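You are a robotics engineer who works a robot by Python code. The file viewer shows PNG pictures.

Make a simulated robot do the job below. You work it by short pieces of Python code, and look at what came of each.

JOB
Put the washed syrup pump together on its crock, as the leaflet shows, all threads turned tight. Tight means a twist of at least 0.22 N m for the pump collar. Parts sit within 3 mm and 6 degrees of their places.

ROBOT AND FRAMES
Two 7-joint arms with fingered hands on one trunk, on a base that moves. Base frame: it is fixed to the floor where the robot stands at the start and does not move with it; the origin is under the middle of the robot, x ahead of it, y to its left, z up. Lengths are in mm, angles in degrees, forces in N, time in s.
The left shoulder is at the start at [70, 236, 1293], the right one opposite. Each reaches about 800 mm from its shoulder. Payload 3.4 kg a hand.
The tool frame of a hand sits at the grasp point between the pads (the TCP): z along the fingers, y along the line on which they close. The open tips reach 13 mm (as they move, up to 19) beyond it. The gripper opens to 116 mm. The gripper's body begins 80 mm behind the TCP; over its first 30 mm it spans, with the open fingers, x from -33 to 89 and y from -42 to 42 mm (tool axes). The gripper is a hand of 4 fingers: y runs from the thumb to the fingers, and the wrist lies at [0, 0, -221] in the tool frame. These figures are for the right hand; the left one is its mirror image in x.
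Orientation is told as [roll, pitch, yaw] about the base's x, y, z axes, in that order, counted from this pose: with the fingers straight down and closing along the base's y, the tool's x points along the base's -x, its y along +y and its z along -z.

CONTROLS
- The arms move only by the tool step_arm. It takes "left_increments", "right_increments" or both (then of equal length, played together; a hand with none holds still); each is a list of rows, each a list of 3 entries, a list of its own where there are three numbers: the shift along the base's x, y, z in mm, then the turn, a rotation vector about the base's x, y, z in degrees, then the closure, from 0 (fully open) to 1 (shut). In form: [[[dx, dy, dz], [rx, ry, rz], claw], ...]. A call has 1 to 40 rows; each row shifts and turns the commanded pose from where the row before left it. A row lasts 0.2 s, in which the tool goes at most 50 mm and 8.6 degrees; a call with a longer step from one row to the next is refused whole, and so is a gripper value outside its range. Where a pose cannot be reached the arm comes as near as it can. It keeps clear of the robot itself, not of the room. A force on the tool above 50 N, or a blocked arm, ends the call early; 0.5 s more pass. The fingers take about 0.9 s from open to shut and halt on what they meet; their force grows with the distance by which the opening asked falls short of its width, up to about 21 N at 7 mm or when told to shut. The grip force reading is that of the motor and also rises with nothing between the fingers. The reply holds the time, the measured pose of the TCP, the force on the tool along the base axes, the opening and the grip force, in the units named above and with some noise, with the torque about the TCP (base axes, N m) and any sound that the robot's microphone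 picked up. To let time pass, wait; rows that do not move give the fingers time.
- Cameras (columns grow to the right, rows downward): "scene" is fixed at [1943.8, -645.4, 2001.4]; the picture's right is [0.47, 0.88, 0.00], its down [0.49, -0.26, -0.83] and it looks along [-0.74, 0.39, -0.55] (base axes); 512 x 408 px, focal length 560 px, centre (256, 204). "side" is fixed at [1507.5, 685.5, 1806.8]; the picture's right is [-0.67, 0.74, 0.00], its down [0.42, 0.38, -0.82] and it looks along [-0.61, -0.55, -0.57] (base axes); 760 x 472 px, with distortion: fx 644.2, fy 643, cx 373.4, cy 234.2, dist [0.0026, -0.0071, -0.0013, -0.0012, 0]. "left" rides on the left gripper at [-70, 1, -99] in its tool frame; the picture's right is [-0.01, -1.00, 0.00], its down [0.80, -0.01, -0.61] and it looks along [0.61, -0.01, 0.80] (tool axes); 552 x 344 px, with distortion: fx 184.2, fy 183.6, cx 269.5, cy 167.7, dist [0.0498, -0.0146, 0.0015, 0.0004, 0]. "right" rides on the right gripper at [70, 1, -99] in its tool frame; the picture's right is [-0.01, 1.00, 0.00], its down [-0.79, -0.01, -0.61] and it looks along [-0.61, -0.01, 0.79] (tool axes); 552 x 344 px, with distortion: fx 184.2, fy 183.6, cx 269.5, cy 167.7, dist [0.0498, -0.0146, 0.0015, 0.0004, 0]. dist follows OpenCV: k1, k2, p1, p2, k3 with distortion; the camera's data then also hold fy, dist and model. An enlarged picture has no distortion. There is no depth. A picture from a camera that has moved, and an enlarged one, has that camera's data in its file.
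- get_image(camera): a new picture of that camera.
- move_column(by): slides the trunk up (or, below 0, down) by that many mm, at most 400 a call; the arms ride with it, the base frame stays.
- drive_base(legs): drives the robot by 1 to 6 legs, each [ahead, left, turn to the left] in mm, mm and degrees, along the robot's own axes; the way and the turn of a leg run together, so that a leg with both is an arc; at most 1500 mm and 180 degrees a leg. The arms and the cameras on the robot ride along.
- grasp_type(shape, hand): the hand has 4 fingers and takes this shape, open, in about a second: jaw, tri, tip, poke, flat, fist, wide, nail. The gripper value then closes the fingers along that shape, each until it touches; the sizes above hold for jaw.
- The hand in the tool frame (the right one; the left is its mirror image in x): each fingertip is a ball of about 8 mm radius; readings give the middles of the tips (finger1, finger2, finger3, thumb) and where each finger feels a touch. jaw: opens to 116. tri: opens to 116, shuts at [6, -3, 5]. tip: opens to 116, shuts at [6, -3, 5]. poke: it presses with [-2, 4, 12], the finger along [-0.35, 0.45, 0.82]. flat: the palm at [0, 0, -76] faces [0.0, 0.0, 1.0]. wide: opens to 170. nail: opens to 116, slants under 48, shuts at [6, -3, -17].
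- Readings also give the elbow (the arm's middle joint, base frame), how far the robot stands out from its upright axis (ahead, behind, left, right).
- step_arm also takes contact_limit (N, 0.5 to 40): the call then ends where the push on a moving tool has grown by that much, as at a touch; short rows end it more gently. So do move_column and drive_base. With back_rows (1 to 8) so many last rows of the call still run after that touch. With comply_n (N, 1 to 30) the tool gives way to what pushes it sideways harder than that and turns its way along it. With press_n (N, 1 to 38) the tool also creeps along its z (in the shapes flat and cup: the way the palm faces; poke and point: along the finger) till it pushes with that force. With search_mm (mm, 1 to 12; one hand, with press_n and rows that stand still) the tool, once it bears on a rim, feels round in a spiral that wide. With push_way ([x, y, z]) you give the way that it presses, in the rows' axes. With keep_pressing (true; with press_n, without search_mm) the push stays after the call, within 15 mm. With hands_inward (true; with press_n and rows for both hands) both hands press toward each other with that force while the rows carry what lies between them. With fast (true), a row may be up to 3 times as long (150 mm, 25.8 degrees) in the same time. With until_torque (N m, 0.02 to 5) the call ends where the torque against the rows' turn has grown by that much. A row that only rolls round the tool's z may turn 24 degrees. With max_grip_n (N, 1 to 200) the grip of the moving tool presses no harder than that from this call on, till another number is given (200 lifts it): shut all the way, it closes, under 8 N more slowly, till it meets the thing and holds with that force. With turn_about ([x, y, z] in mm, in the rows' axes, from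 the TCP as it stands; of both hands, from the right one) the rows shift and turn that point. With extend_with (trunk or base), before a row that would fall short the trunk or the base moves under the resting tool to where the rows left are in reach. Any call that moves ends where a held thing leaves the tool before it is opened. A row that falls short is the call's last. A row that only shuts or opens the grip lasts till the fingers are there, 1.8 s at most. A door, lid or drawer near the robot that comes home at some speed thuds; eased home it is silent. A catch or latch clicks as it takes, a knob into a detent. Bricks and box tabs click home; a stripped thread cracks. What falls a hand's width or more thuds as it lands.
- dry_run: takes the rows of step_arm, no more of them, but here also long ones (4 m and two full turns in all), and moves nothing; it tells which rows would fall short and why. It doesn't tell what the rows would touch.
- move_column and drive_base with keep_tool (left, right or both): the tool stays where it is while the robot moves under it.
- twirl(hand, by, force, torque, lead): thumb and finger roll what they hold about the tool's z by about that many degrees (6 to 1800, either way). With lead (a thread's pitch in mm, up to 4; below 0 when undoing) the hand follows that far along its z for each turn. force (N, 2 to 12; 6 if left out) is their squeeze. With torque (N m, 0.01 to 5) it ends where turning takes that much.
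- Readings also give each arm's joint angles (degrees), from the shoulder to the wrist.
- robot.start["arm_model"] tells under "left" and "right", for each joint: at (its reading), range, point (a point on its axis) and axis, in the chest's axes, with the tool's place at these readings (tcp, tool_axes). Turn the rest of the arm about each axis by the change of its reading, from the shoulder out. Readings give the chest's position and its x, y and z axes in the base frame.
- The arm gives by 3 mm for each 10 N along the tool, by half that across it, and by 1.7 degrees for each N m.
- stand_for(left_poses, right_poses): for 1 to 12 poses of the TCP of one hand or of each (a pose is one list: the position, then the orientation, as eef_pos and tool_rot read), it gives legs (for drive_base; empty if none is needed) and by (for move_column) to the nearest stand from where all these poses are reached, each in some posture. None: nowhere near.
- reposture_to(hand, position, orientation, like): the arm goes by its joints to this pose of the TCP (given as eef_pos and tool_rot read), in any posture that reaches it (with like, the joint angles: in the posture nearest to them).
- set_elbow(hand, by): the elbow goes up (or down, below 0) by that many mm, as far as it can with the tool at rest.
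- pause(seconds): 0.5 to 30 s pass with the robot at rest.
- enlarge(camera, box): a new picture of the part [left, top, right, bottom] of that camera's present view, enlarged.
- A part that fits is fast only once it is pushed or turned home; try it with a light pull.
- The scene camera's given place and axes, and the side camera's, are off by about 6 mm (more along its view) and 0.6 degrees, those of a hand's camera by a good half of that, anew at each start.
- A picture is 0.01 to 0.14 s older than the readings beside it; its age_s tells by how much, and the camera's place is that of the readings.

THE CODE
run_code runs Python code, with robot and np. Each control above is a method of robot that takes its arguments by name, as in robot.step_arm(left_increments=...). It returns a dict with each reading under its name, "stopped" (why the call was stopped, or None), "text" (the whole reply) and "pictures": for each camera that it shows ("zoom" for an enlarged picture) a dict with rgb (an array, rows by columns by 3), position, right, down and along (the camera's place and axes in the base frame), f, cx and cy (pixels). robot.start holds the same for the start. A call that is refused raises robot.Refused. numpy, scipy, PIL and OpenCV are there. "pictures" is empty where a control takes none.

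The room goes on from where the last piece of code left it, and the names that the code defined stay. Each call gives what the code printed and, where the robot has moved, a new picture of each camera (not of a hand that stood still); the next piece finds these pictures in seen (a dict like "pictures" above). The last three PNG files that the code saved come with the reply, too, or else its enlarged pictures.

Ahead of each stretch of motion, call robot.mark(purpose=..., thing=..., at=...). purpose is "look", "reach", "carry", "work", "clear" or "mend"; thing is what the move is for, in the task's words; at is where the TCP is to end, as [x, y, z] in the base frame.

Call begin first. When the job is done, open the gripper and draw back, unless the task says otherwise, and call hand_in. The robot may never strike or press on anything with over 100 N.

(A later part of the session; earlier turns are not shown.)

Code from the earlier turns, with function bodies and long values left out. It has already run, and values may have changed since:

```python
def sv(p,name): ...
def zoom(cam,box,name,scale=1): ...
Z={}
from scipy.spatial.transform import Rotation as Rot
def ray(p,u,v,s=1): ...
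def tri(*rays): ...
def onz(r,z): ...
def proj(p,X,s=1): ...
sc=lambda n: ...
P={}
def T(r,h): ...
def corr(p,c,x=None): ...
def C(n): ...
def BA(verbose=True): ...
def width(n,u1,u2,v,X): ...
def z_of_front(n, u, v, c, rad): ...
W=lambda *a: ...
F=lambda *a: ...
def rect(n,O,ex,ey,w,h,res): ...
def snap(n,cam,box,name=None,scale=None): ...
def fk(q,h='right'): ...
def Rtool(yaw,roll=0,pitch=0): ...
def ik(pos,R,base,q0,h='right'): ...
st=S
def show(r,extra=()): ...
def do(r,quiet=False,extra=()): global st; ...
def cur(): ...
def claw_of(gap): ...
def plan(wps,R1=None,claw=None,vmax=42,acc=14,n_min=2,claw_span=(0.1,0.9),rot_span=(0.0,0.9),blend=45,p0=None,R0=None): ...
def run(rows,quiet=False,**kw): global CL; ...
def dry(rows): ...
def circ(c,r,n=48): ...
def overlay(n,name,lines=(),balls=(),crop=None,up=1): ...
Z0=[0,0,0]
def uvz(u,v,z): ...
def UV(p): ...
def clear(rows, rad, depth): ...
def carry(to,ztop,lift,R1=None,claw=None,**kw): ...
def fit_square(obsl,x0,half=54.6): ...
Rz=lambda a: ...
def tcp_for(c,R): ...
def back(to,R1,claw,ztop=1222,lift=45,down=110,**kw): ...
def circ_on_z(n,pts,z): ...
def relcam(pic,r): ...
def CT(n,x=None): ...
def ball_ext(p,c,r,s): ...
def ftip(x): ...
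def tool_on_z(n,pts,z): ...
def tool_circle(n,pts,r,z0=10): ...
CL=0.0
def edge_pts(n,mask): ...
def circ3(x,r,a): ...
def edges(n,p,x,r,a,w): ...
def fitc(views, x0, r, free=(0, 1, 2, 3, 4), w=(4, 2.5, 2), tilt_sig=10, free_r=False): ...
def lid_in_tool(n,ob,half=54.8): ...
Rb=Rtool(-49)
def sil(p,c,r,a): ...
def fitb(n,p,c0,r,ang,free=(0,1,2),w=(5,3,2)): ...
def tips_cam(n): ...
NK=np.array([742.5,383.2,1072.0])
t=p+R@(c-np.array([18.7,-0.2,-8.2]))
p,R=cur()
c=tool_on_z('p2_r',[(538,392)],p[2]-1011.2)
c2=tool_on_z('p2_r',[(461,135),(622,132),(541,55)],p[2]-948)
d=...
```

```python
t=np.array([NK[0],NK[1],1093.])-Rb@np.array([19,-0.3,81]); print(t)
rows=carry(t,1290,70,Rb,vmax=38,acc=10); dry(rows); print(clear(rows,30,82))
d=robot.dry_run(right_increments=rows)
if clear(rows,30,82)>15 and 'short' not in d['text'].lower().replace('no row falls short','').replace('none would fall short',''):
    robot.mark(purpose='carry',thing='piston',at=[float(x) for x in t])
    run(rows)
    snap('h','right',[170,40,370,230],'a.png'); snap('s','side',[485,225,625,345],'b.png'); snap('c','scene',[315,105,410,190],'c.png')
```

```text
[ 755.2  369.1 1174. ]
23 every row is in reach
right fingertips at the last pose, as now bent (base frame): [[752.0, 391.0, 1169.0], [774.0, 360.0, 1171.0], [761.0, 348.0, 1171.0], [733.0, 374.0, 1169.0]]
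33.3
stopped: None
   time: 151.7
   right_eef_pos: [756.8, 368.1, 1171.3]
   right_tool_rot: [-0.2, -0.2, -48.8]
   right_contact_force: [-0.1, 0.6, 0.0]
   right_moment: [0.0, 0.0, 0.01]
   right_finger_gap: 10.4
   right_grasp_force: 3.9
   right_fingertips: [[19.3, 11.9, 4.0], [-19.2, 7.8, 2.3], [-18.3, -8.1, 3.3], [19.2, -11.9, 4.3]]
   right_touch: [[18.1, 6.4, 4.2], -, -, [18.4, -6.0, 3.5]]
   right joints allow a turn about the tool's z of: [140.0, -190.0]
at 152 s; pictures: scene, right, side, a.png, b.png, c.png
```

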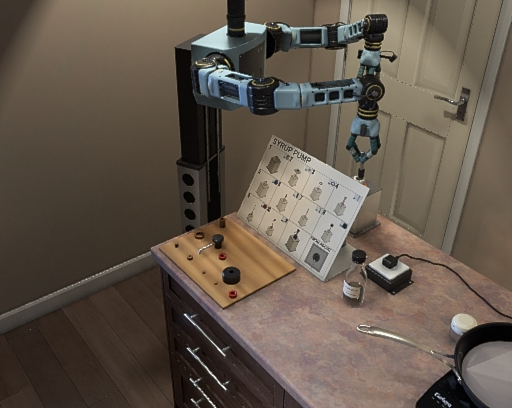

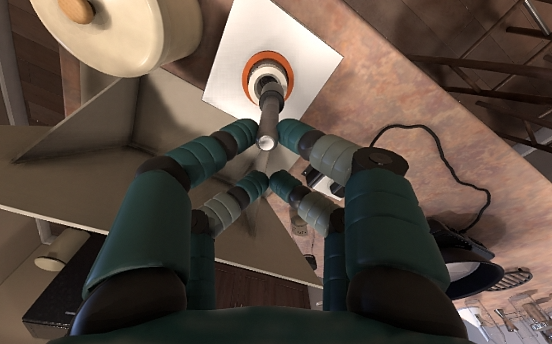

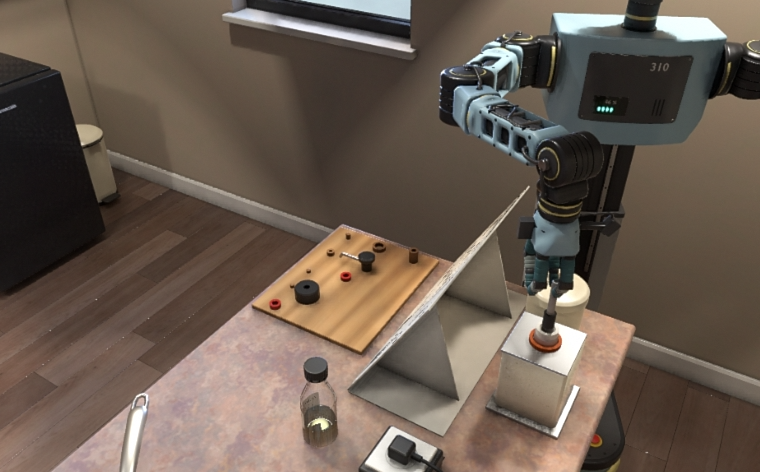

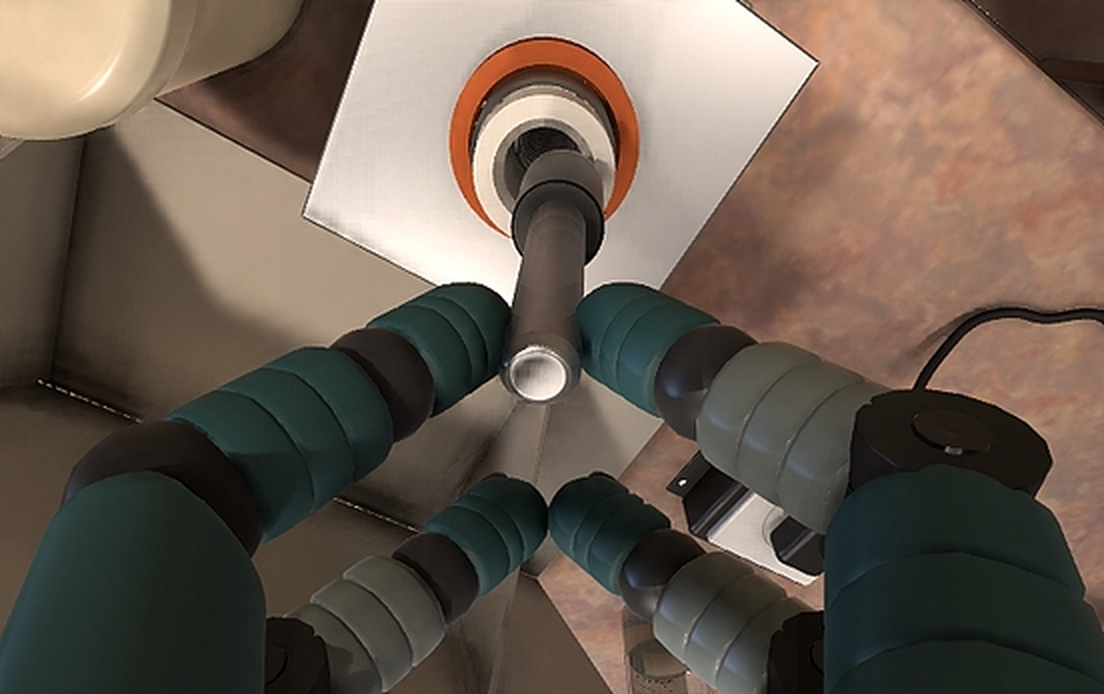

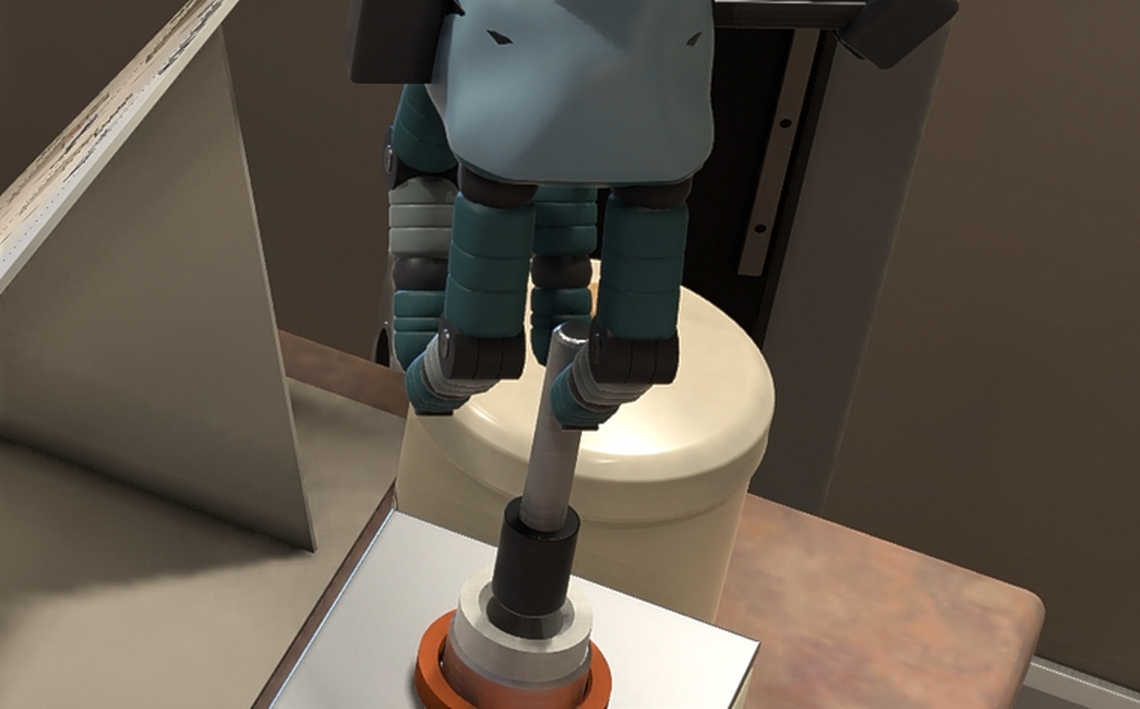

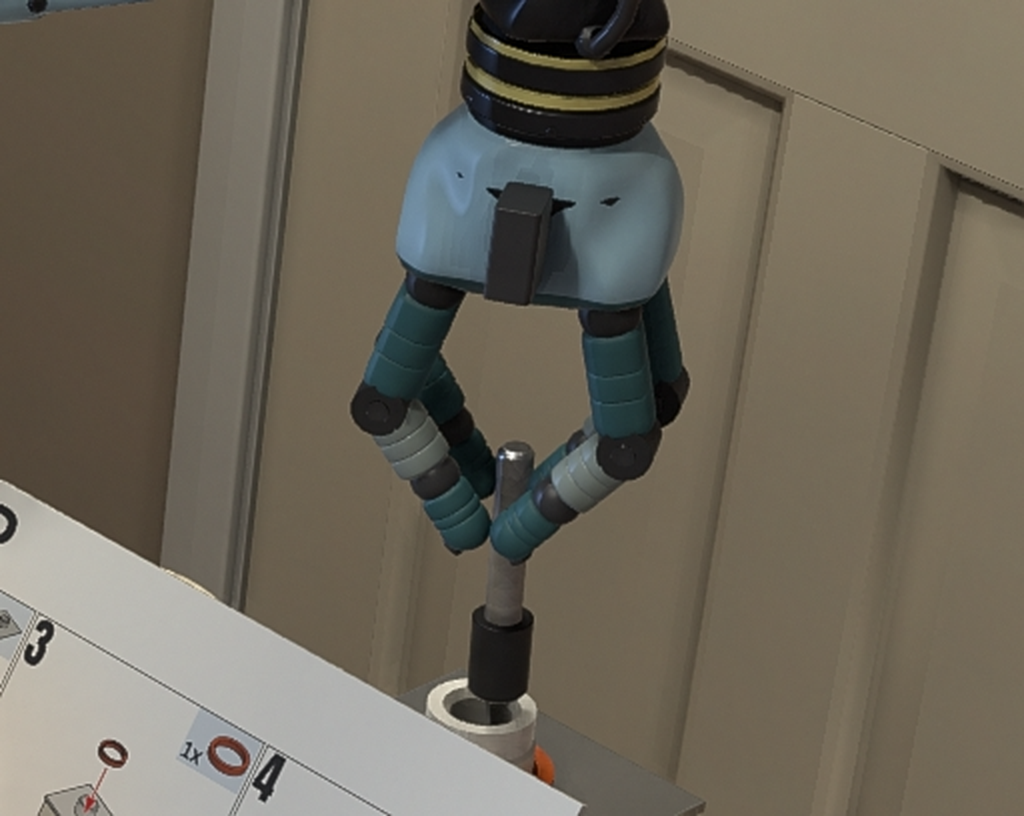

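```python
snap('h2','right',[240,52,300,112],'a.png')
p,R=cur(); print(p, R.T@(np.array([NK[0],NK[1],1082])-p))
print(Z['h2']['rgb'].shape)
snap('s2','side',[525,275,580,335],'b.png'); snap('c2','scene',[345,145,380,190],'c.png')
```

```text
[ 756.8  368.1 1171.3] [21.1 -0.5 89.2]
(347, 552, 3)
at 152 s; pictures: a.png, b.png, c.png
```

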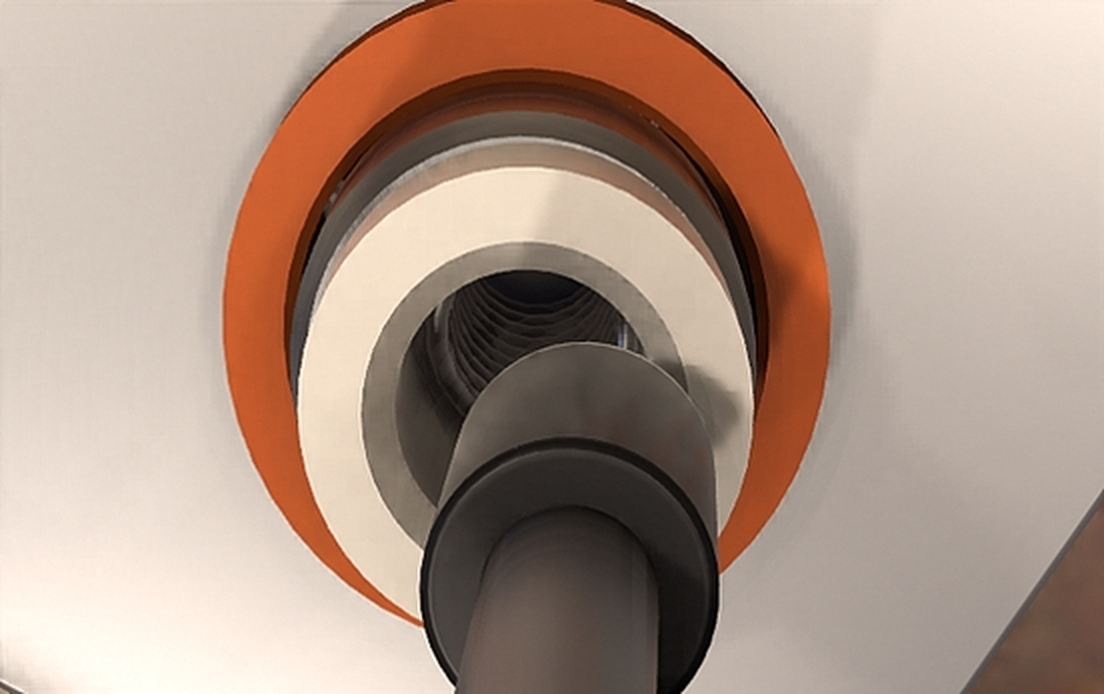

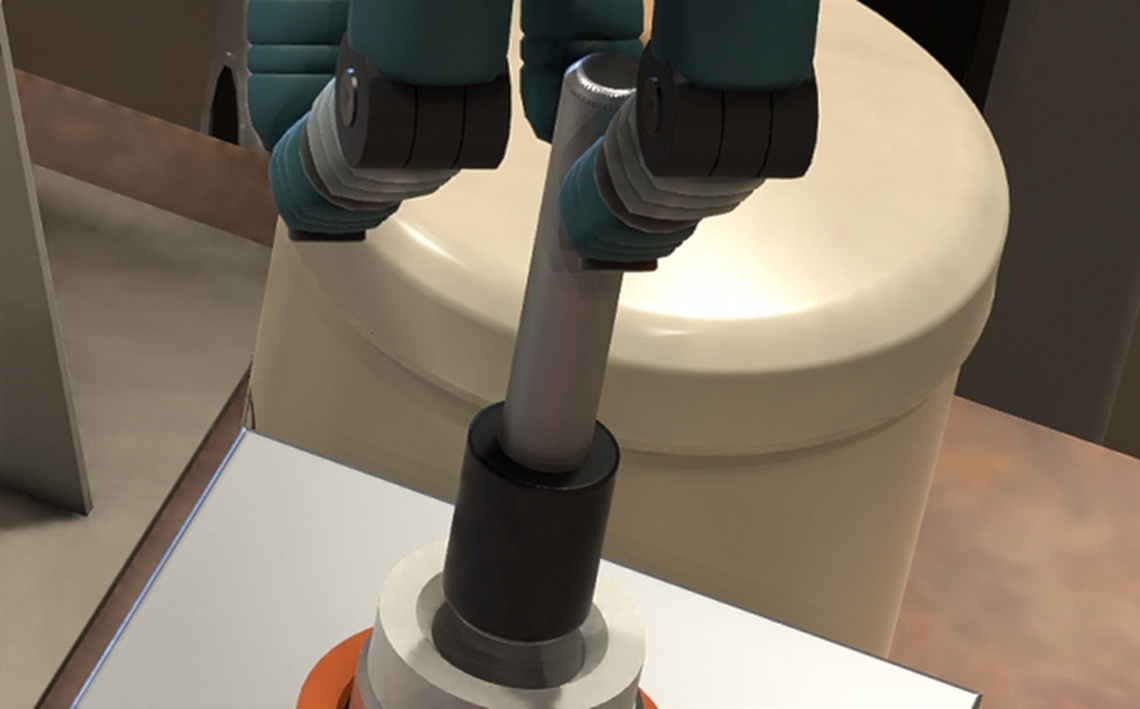

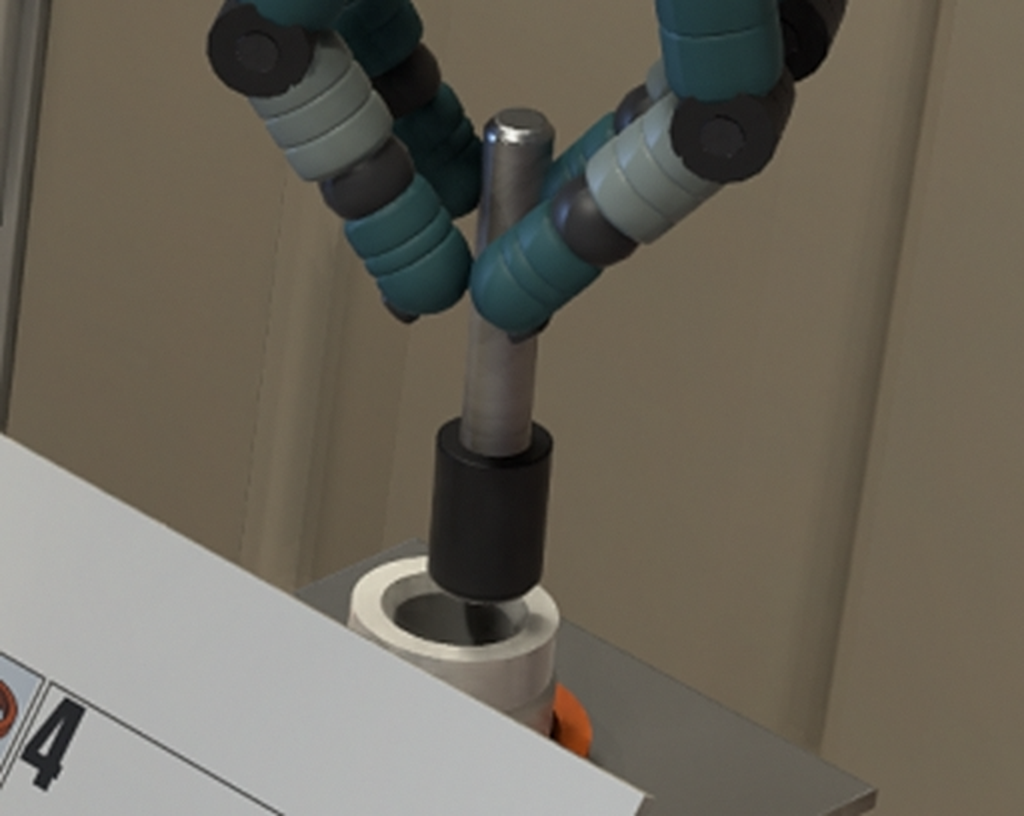

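```python
fl=[(298,410),(320,300),(420,193),(525,167),(640,198),(725,290),(753,410),(735,510),(330,530),(400,607)]
print('flange',tool_on_z('h2',fl,89.2), tool_circle('h2',fl,18,89))
ch=[(362,410),(400,298),(525,241),(640,295),(682,370),(400,522)]
print('chamfer',tool_on_z('h2',ch,89.2))
ht=[(420,590),(455,490),(570,437),(680,485),(720,590),(690,690),(450,690)]
print('head top',tool_on_z('h2',ht,56), tool_circle('h2',ht,9.9,55))
hb=[(453,450),(490,380),(585,342),(670,375),(712,440)]
print('head bottom',tool_on_z('h2',hb,79.5), tool_circle('h2',hb,9.9,80))
stp=[(509,372),(540,346),(572,372),(540,401)]
print('stem top',tool_on_z('h',stp,-8.5))
# world triangulation of the piston's bottom and top
print(tri(ray(C('s2'),519,583,1.5),ray(C('c2'),486,565,2)), tri(ray(C('s2'),606,75,1.5),ray(C('c2'),521,120,2)), tri(ray(C('s2'),512,614,1.5),ray(C('c2'),455,607,2)))
```

```text
flange (array([20.1, -1. , 89.2]), 17.99) [20.  -1.  89.3]
chamfer (array([20.3, -1.2, 89.2]), 12.79)
head top (array([17.3,  2.3, 56. ]), 10.32) [19.3  2.3 50. ]
head bottom (array([18. ,  3.4, 79.5]), 10.17) [19.3  3.3 75. ]
stem top (array([19. , -0.5, -8.5]), 4.39)
(array([ 747. ,  384.7, 1093.8]), [np.float64(0.37877469876093034), np.float64(0.3787746987608385)]) (array([ 744.9,  381.4, 1180.5]), [np.float64(0.32779865898174065), np.float64(0.32779865898189536)]) (array([ 742.4,  382.8, 1083.6]), [np.float64(0.5496906046148664), np.float64(0.5496906046145412)])
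at 152 s; pictures: none, as the robot has not moved
```

```python
p,R=cur()
bot=np.array([18.8,3.4,78.5]); top=np.array([19,-0.5,-9.5]); d=(bot-top)/np.linalg.norm(bot-top)
mouth=p+R@np.array([20.1,-1.05,89.2])
dw=R@d; ax=np.cross(dw,[0,0,-1]); Rc=Rot.from_rotvec(ax); R1=Rc.as_matrix()@R
print(np.degrees(ax), mouth)
t1=mouth+[0,0,4]-R1@bot; print(t1-p)
rv=np.degrees(ax); dp=t1-p
rows=[[(dp*f).tolist(),(rv*f).tolist(),CL] for f in (.25,.3,.3,.15)]
robot.mark(purpose='carry',thing='piston',at=[float(x) for x in t1-[0,0,32]])
run(rows)
snap('h2','right',[240,52,300,112],'a.png');snap('s2','side',[525,275,580,335],'b.png'); snap('c2','scene',[345,145,380,190],'c.png')
```

```text
[-1.3  2.   0. ] [ 742.7  382.1 1082. ]
[-1.5 -0.2 -6.7]
stopped: None
   time: 153.0
   right_eef_pos: [753.8, 368.3, 1165.8]
   right_tool_rot: [-2.5, 0.3, -48.8]
   right_contact_force: [-0.4, 0.6, 0.0]
   right_moment: [-0.03, -0.05, 0.0]
   right_finger_gap: 10.4
   right_grasp_force: 4.4
   right_fingertips: [[19.3, 11.9, 4.0], [-19.2, 7.8, 2.3], [-18.3, -8.1, 3.3], [19.2, -11.9, 4.3]]
   right_touch: [[19.1, 5.9, 3.9], -, -, [19.1, -5.1, 4.1]]
   right joints allow a turn about the tool's z of: [150.0, -190.0]
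at 153 s; pictures: scene, right, side, a.png, b.png, c.png
```

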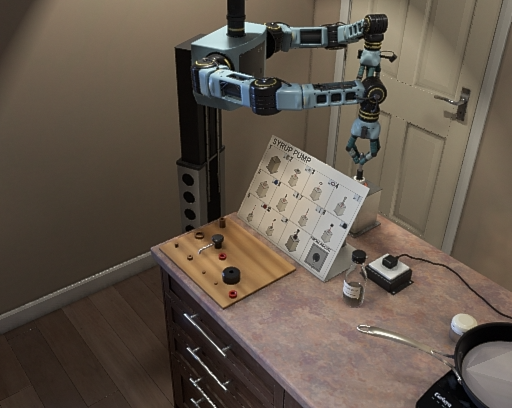

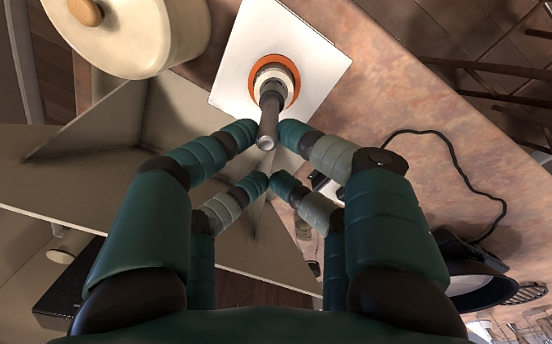

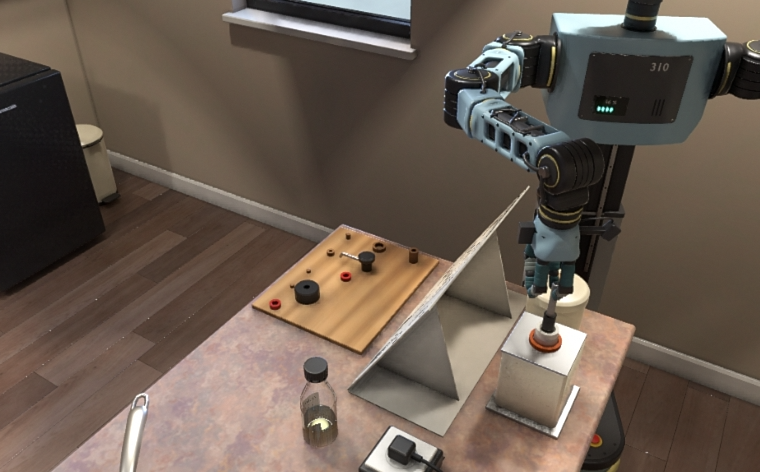

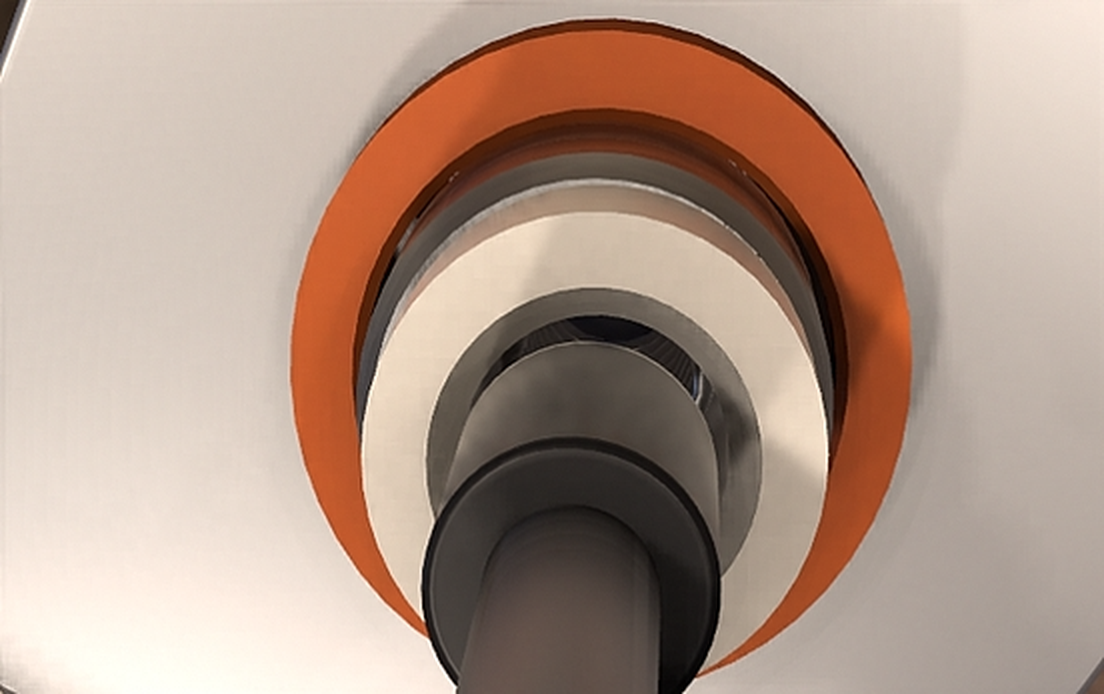

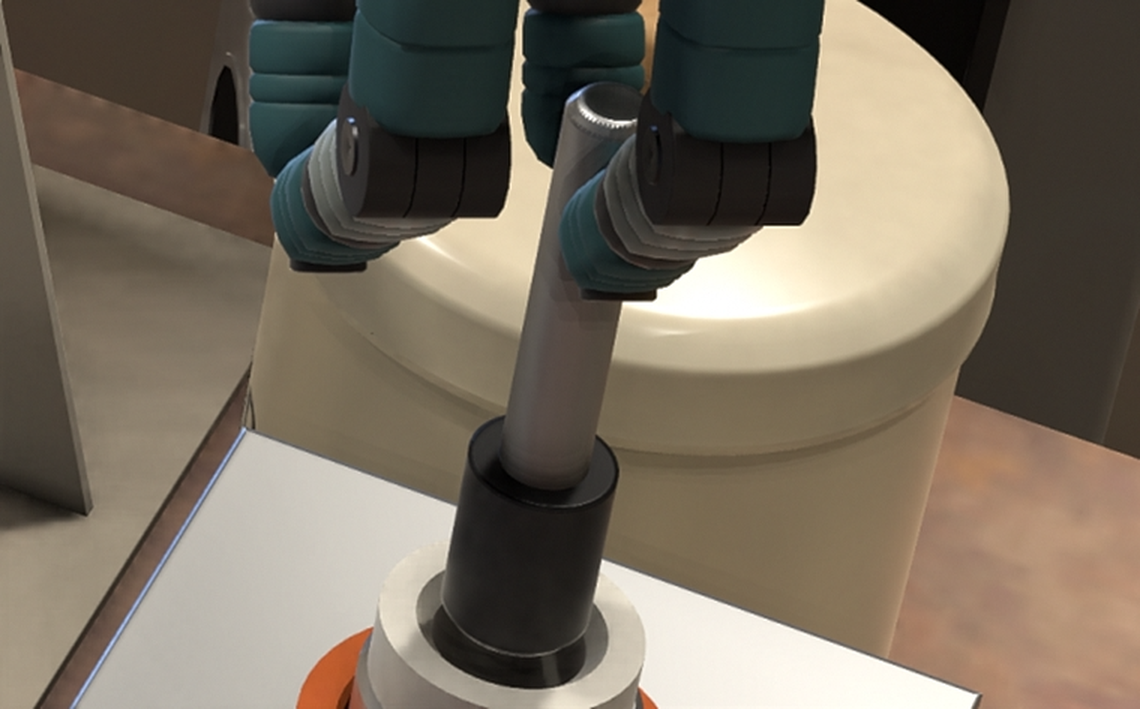

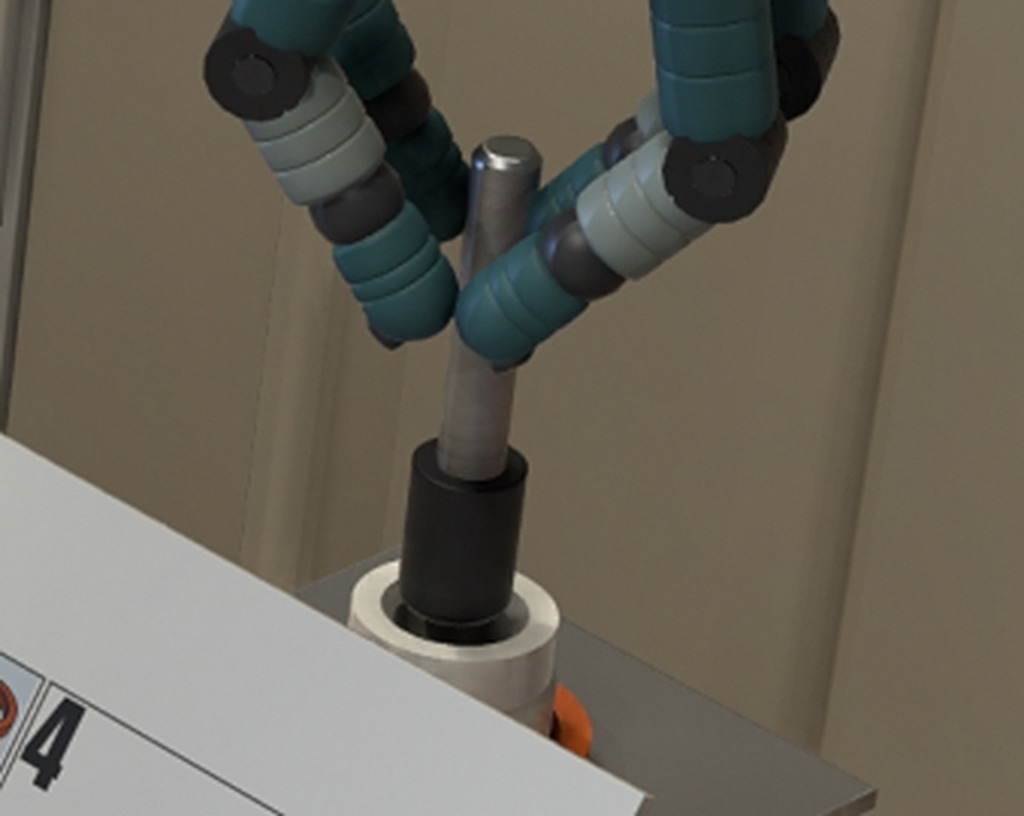

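```python
b_=tri(ray(C('s2'),517,600,1.5),ray(C('c2'),456,588,2))[0]; t_=tri(ray(C('s2'),608,103,1.5),ray(C('c2'),510,149,2))[0]; print(b_,t_)
fl=[(361,455),(395,320),(595,211),(770,300),(828,460),(800,580),(400,590)]
print(tool_circle('h2',fl,18,84))
dz=[2,3,3,3,4,4,4,4,4,3,2,2]
rows=[[[-0.4 if i==0 else 0,0.4 if i==0 else 0,-z],[0,0,0],CL] for i,z in enumerate(dz)]
run(rows,contact_limit=2.0)
snap('h2','right',[220,60,320,170],'a.png');snap('s2','side',[520,280,585,350],'b.png'); snap('c2','scene',[345,145,380,190],'c.png')
```

```text
[ 742.1  383.1 1086.7] [ 742.7  381.5 1174.2]
[18.1  4.2 82.4]
stopped: stopped in row 12 (right hand): the force on the tool changed by as much as was asked; the commanded pose now lies on the row's line, as far along as the tool got
   time: 155.9
   right_eef_pos: [754.8, 368.0, 1133.0]
   right_tool_rot: [-2.5, 0.3, -48.8]
   right_contact_force: [-0.3, 0.9, -0.4]
   right_moment: [-0.03, 0.0, -0.02]
   right_finger_gap: 10.8
   right_grasp_force: 3.6
   right_fingertips: [[18.5, 13.2, 4.5], [-19.2, 7.8, 2.3], [-18.3, -8.1, 3.3], [18.7, -10.7, 3.3]]
   right_touch: [[19.1, 7.3, 3.7], -, -, [19.1, -4.7, 2.9]]
   right joints allow a turn about the tool's z of: [140.0, -190.0]
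   stopped in row 12 (right hand): the force on the tool changed by as much as was asked; the commanded pose now lies on the row's line, as far along as the tool got
at 156 s; pictures: scene, right, side, a.png, b.png, c.png
```

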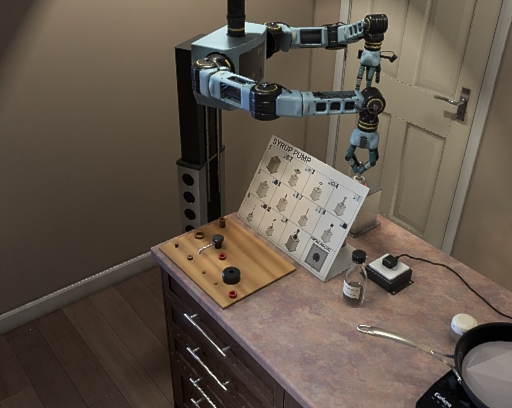

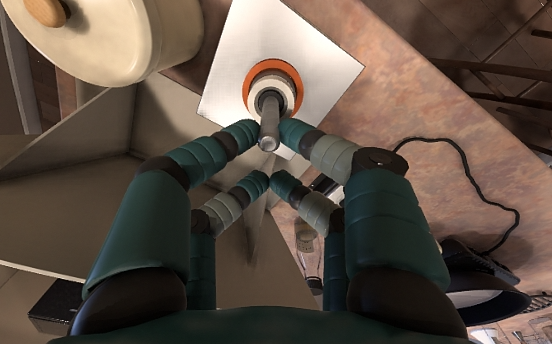

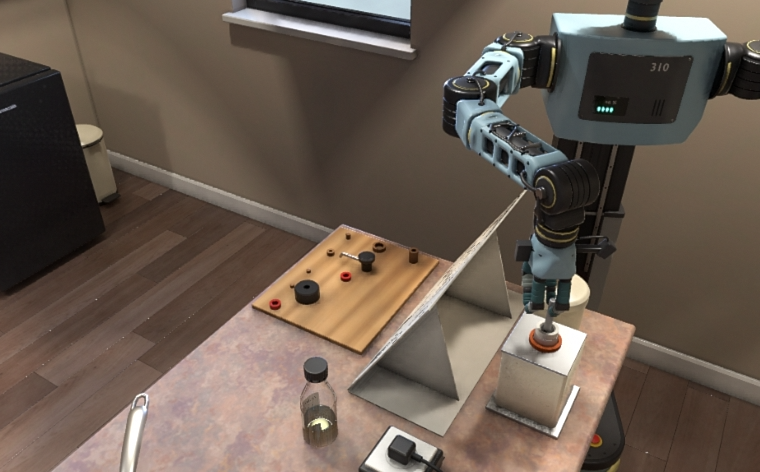

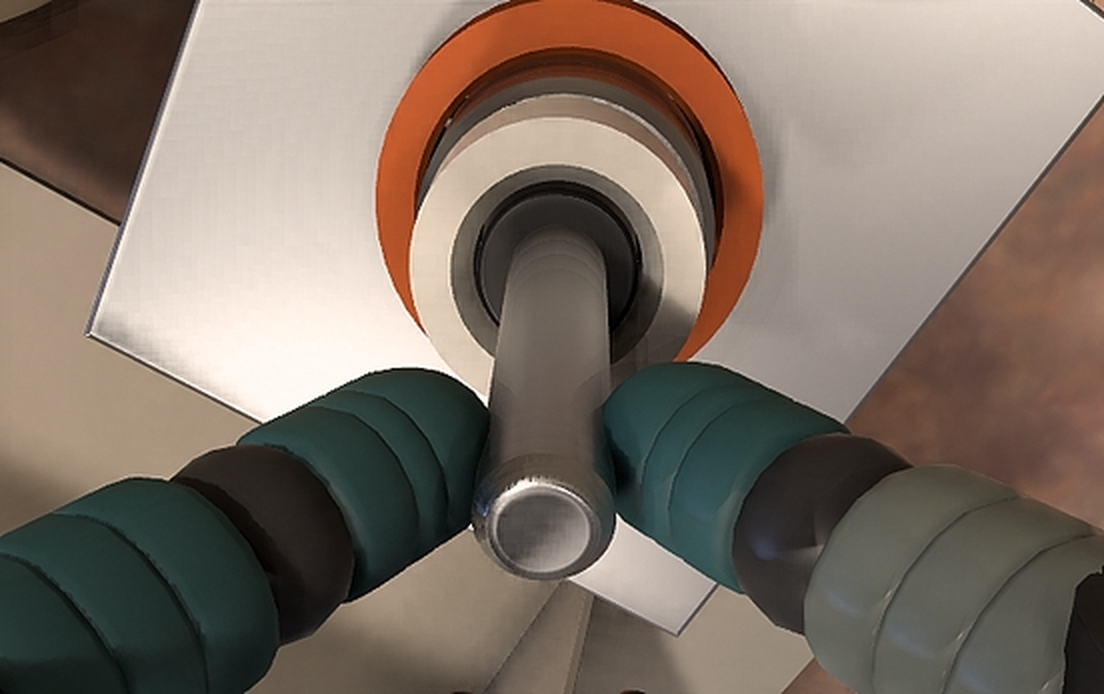

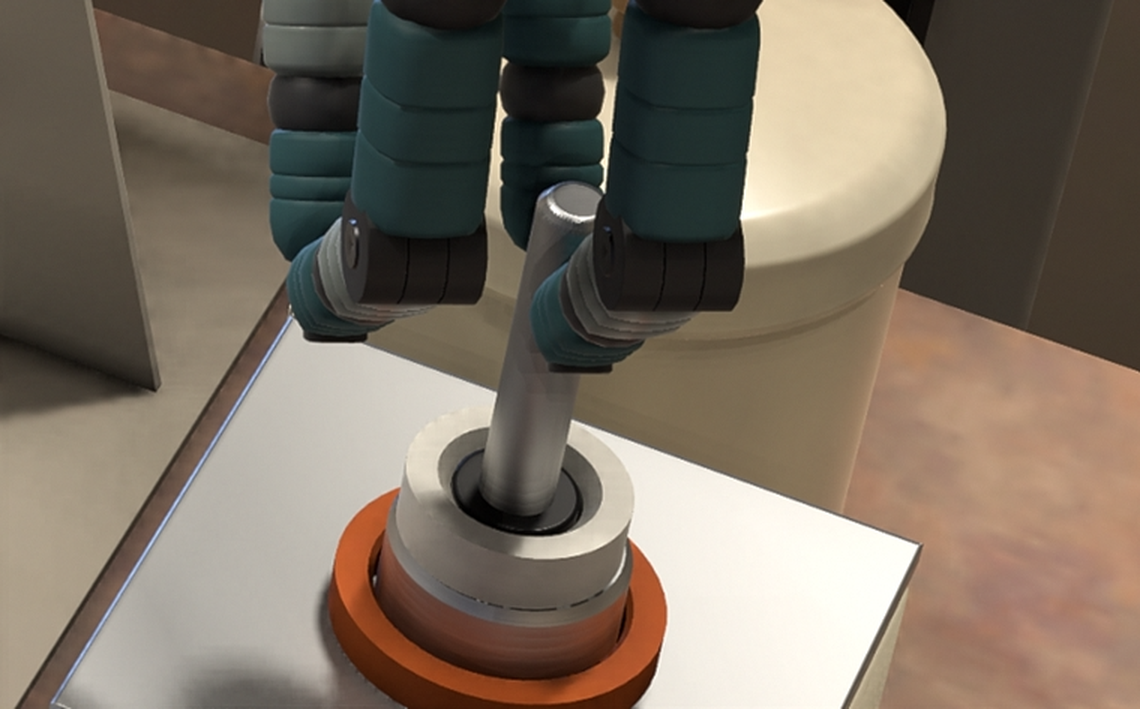

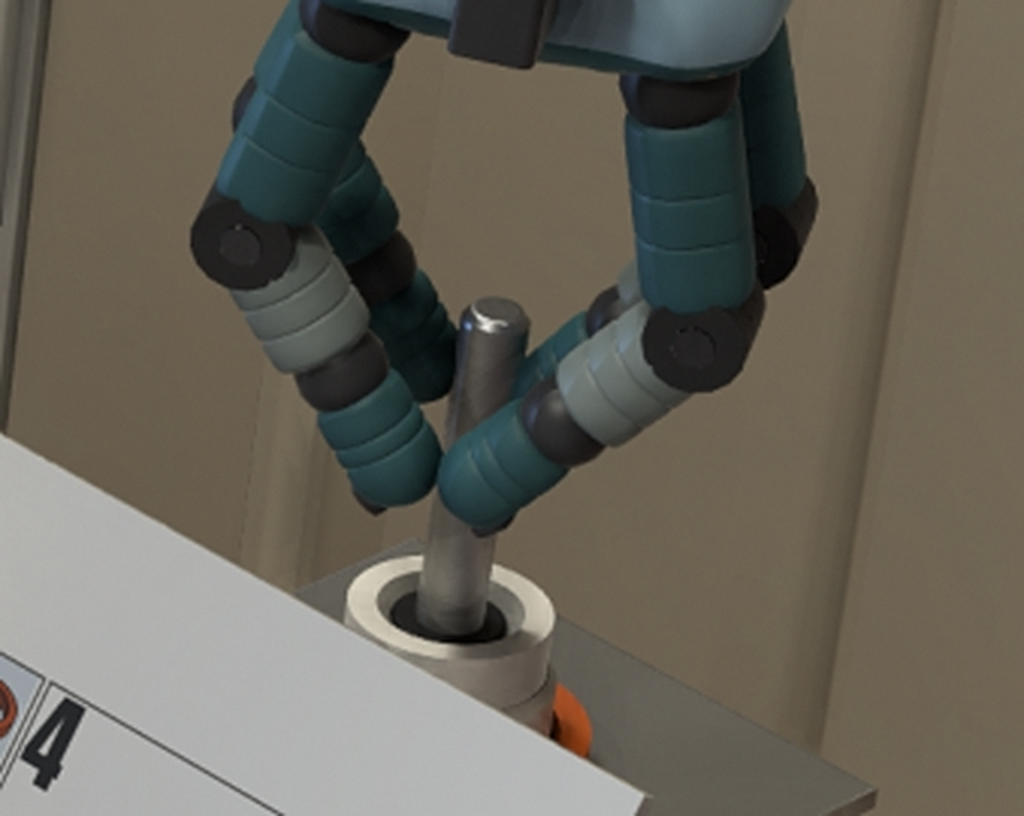

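```python
Rc=Rtool(66)
t=np.array([P['collar'][0],P['collar'][1],948.6+30])
rel=[[[0,0,0],[0,0,0],claw_of(16)],[[0,0,1],[0,0,0],claw_of(24)]]
CL0=CL; CL=claw_of(24)
rows=rel+back(t-[0,0,1],Rc,claw_of(60),claw_span=(0.05,0.7),rot_span=(0.07,0.92)); CL=CL0
print(clear(rows,45,15)); dry(rows)
# will the full turn be available at the crock?
print(robot.dry_run(right_increments=rows+[[[0,0,-36],[0,0,0],0.5]])['text'])
```

```text
30.1
21 every row is in reach
right fingertips at the last pose, as now bent (base frame): [[803.0, -121.0, 975.0], [823.0, -89.0, 977.0], [837.0, -95.0, 976.0], [824.0, -131.0, 976.0]]
every row is in reach
right fingertips at the last pose, as now bent (base frame): [[803.0, -121.0, 939.0], [823.0, -89.0, 941.0], [837.0, -95.0, 940.0], [824.0, -131.0, 940.0]]
at 156 s; pictures: scene, side
```

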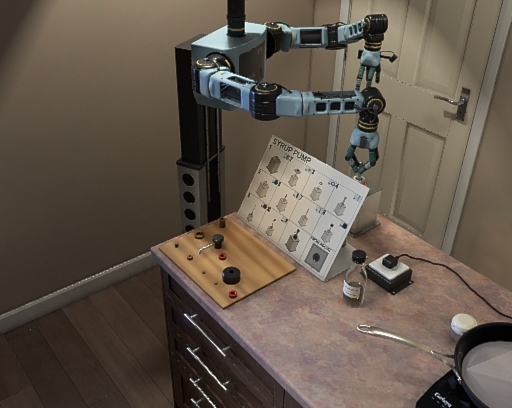

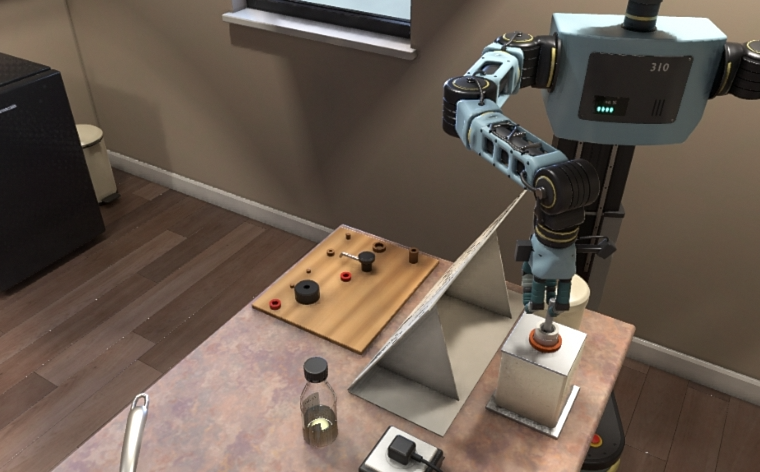

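```python
robot.mark(purpose='reach',thing='pump collar',at=[float(P['collar'][0]),float(P['collar'][1]),943.])
run(rows,max_grip_n=8)
print(st['right_joint angles'])
snap('h','right',[170,80,370,260],'a.png'); snap('s','side',[275,255,345,325],'b.png'); snap('s2','side',[520,280,585,350],'c.png')
```

```text
stopped: None
   time: 162.1
   right_eef_pos: [821.6, -108.9, 980.0]
   right_tool_rot: [0.0, 0.2, 65.6]
   right_contact_force: [-0.3, 0.1, -0.4]
   right_moment: [-0.01, -0.02, -0.01]
   right_finger_gap: 59.0
   right_grasp_force: 0.0
   right_fingertips: [[19.3, 36.3, 4.2], [-18.6, 37.4, 5.2], [-19.1, -37.6, 4.4], [18.3, -37.9, 5.9]]
   right joints allow a turn about the tool's z of: [310.0, -30.0]
[74.3, 83.6, -100.3, 64.5, 100.0, -65.9, -141.2]
at 162 s; pictures: scene, right, side, a.png, b.png, c.png
```

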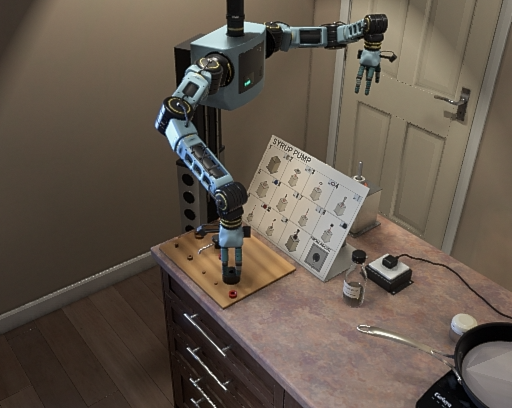

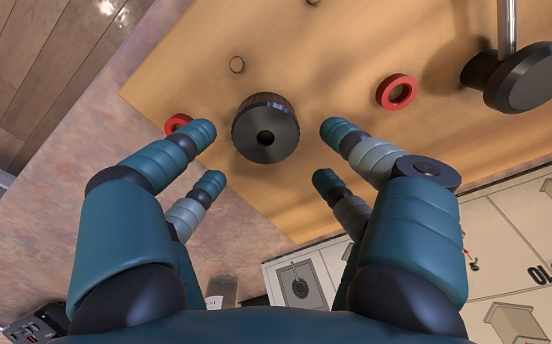

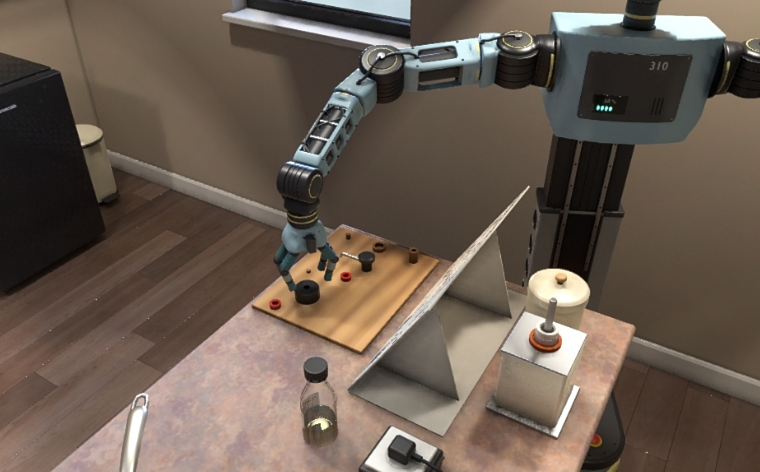

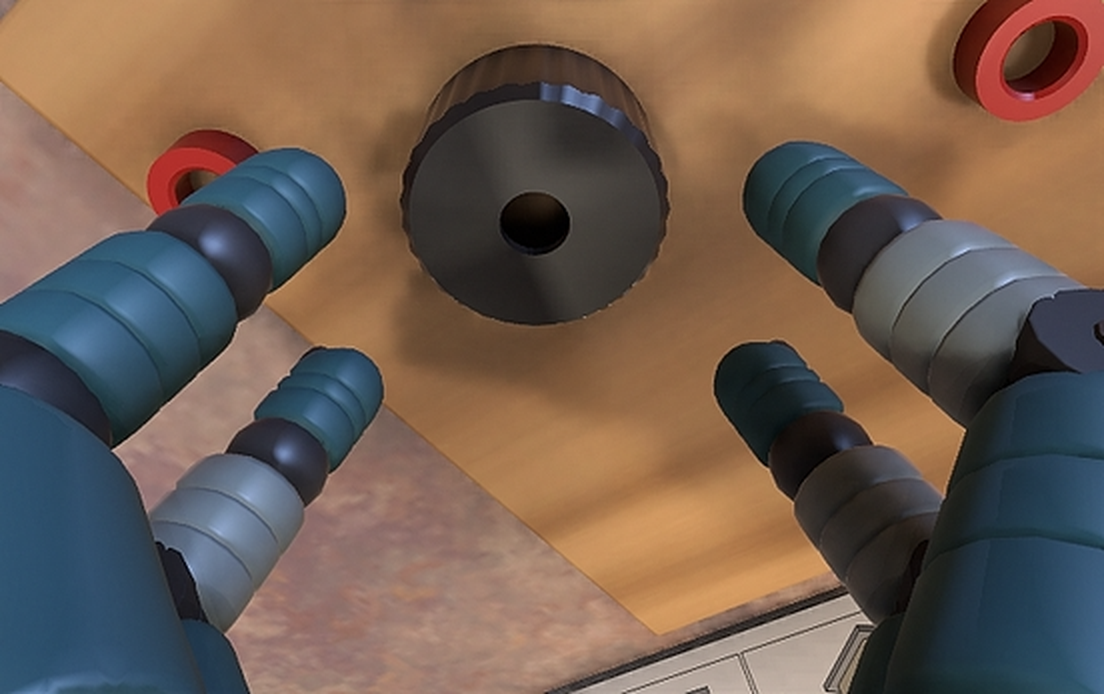

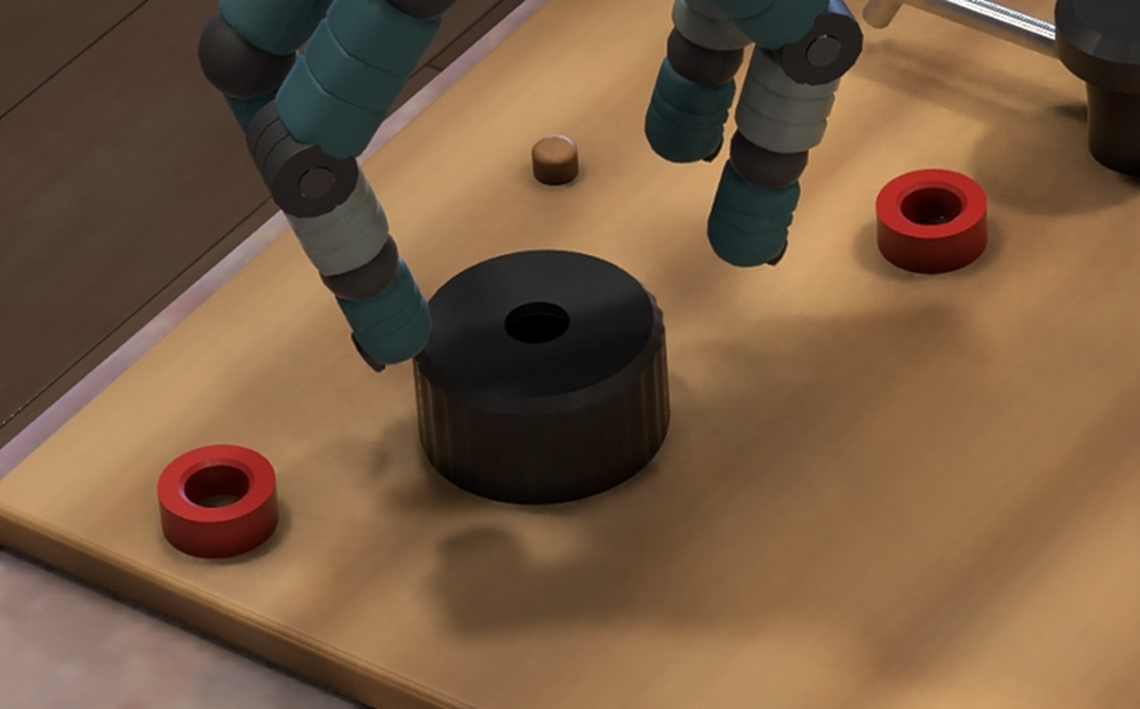

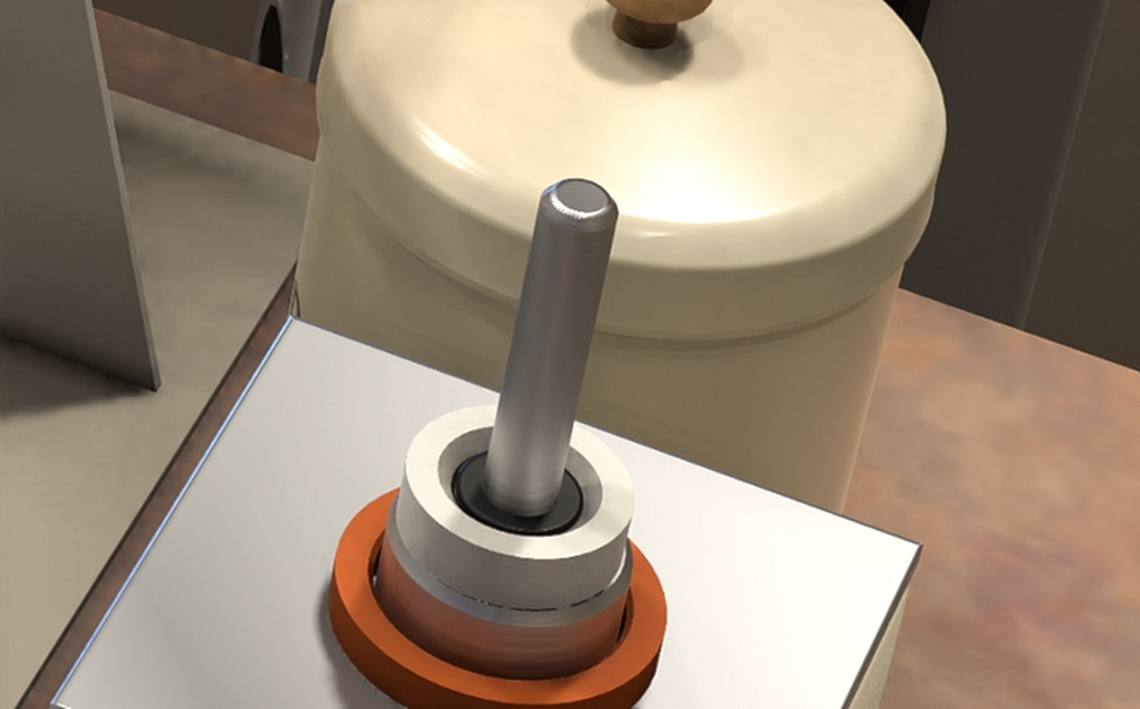

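```python
p,R=cur()
hole=[(499,224),(535,192),(571,223),(535,255)]
print(tool_on_z('h',hole,980-948.6))
out=[(401,210),(440,117),(535,82),(630,117),(669,205),(625,291),(537,325),(445,291)]
print(tool_on_z('h',out,980-946.8), tool_circle('h',out,26.25,33))
print('tri hole',tri(ray(C('h'),535,223.5,2),ray(C('s'),537,322,1.5)))
x,e,m=fitc([('s',C('s'),np.arange(0,360,6))],[823.2,-110.2,948.6,0,0],6.75,free=(0,1),w=(6,3,2),free_r=True); print(x,e,m)
snap('hr','right',[360,0,552,130],'a.png'); snap('sh','side',[330,235,385,290],'b.png'); snap('ch','scene',[195,228,240,268],'c.png')
```

```text
(array([ 0.2, -2.5, 31.4]), 6.87)
(array([ 0.9, -2.5, 33.2]), 25.83) [-0.2 -2.6 35.3]
tri hole (array([ 822.8, -110. ,  948.3]), [np.float64(0.3515880548477323), np.float64(0.35158805484784095)])
[ 823.5 -109.9  948.6    0.     0. ] 6.72 0.07
at 162 s; pictures: a.png, b.png, c.png
```

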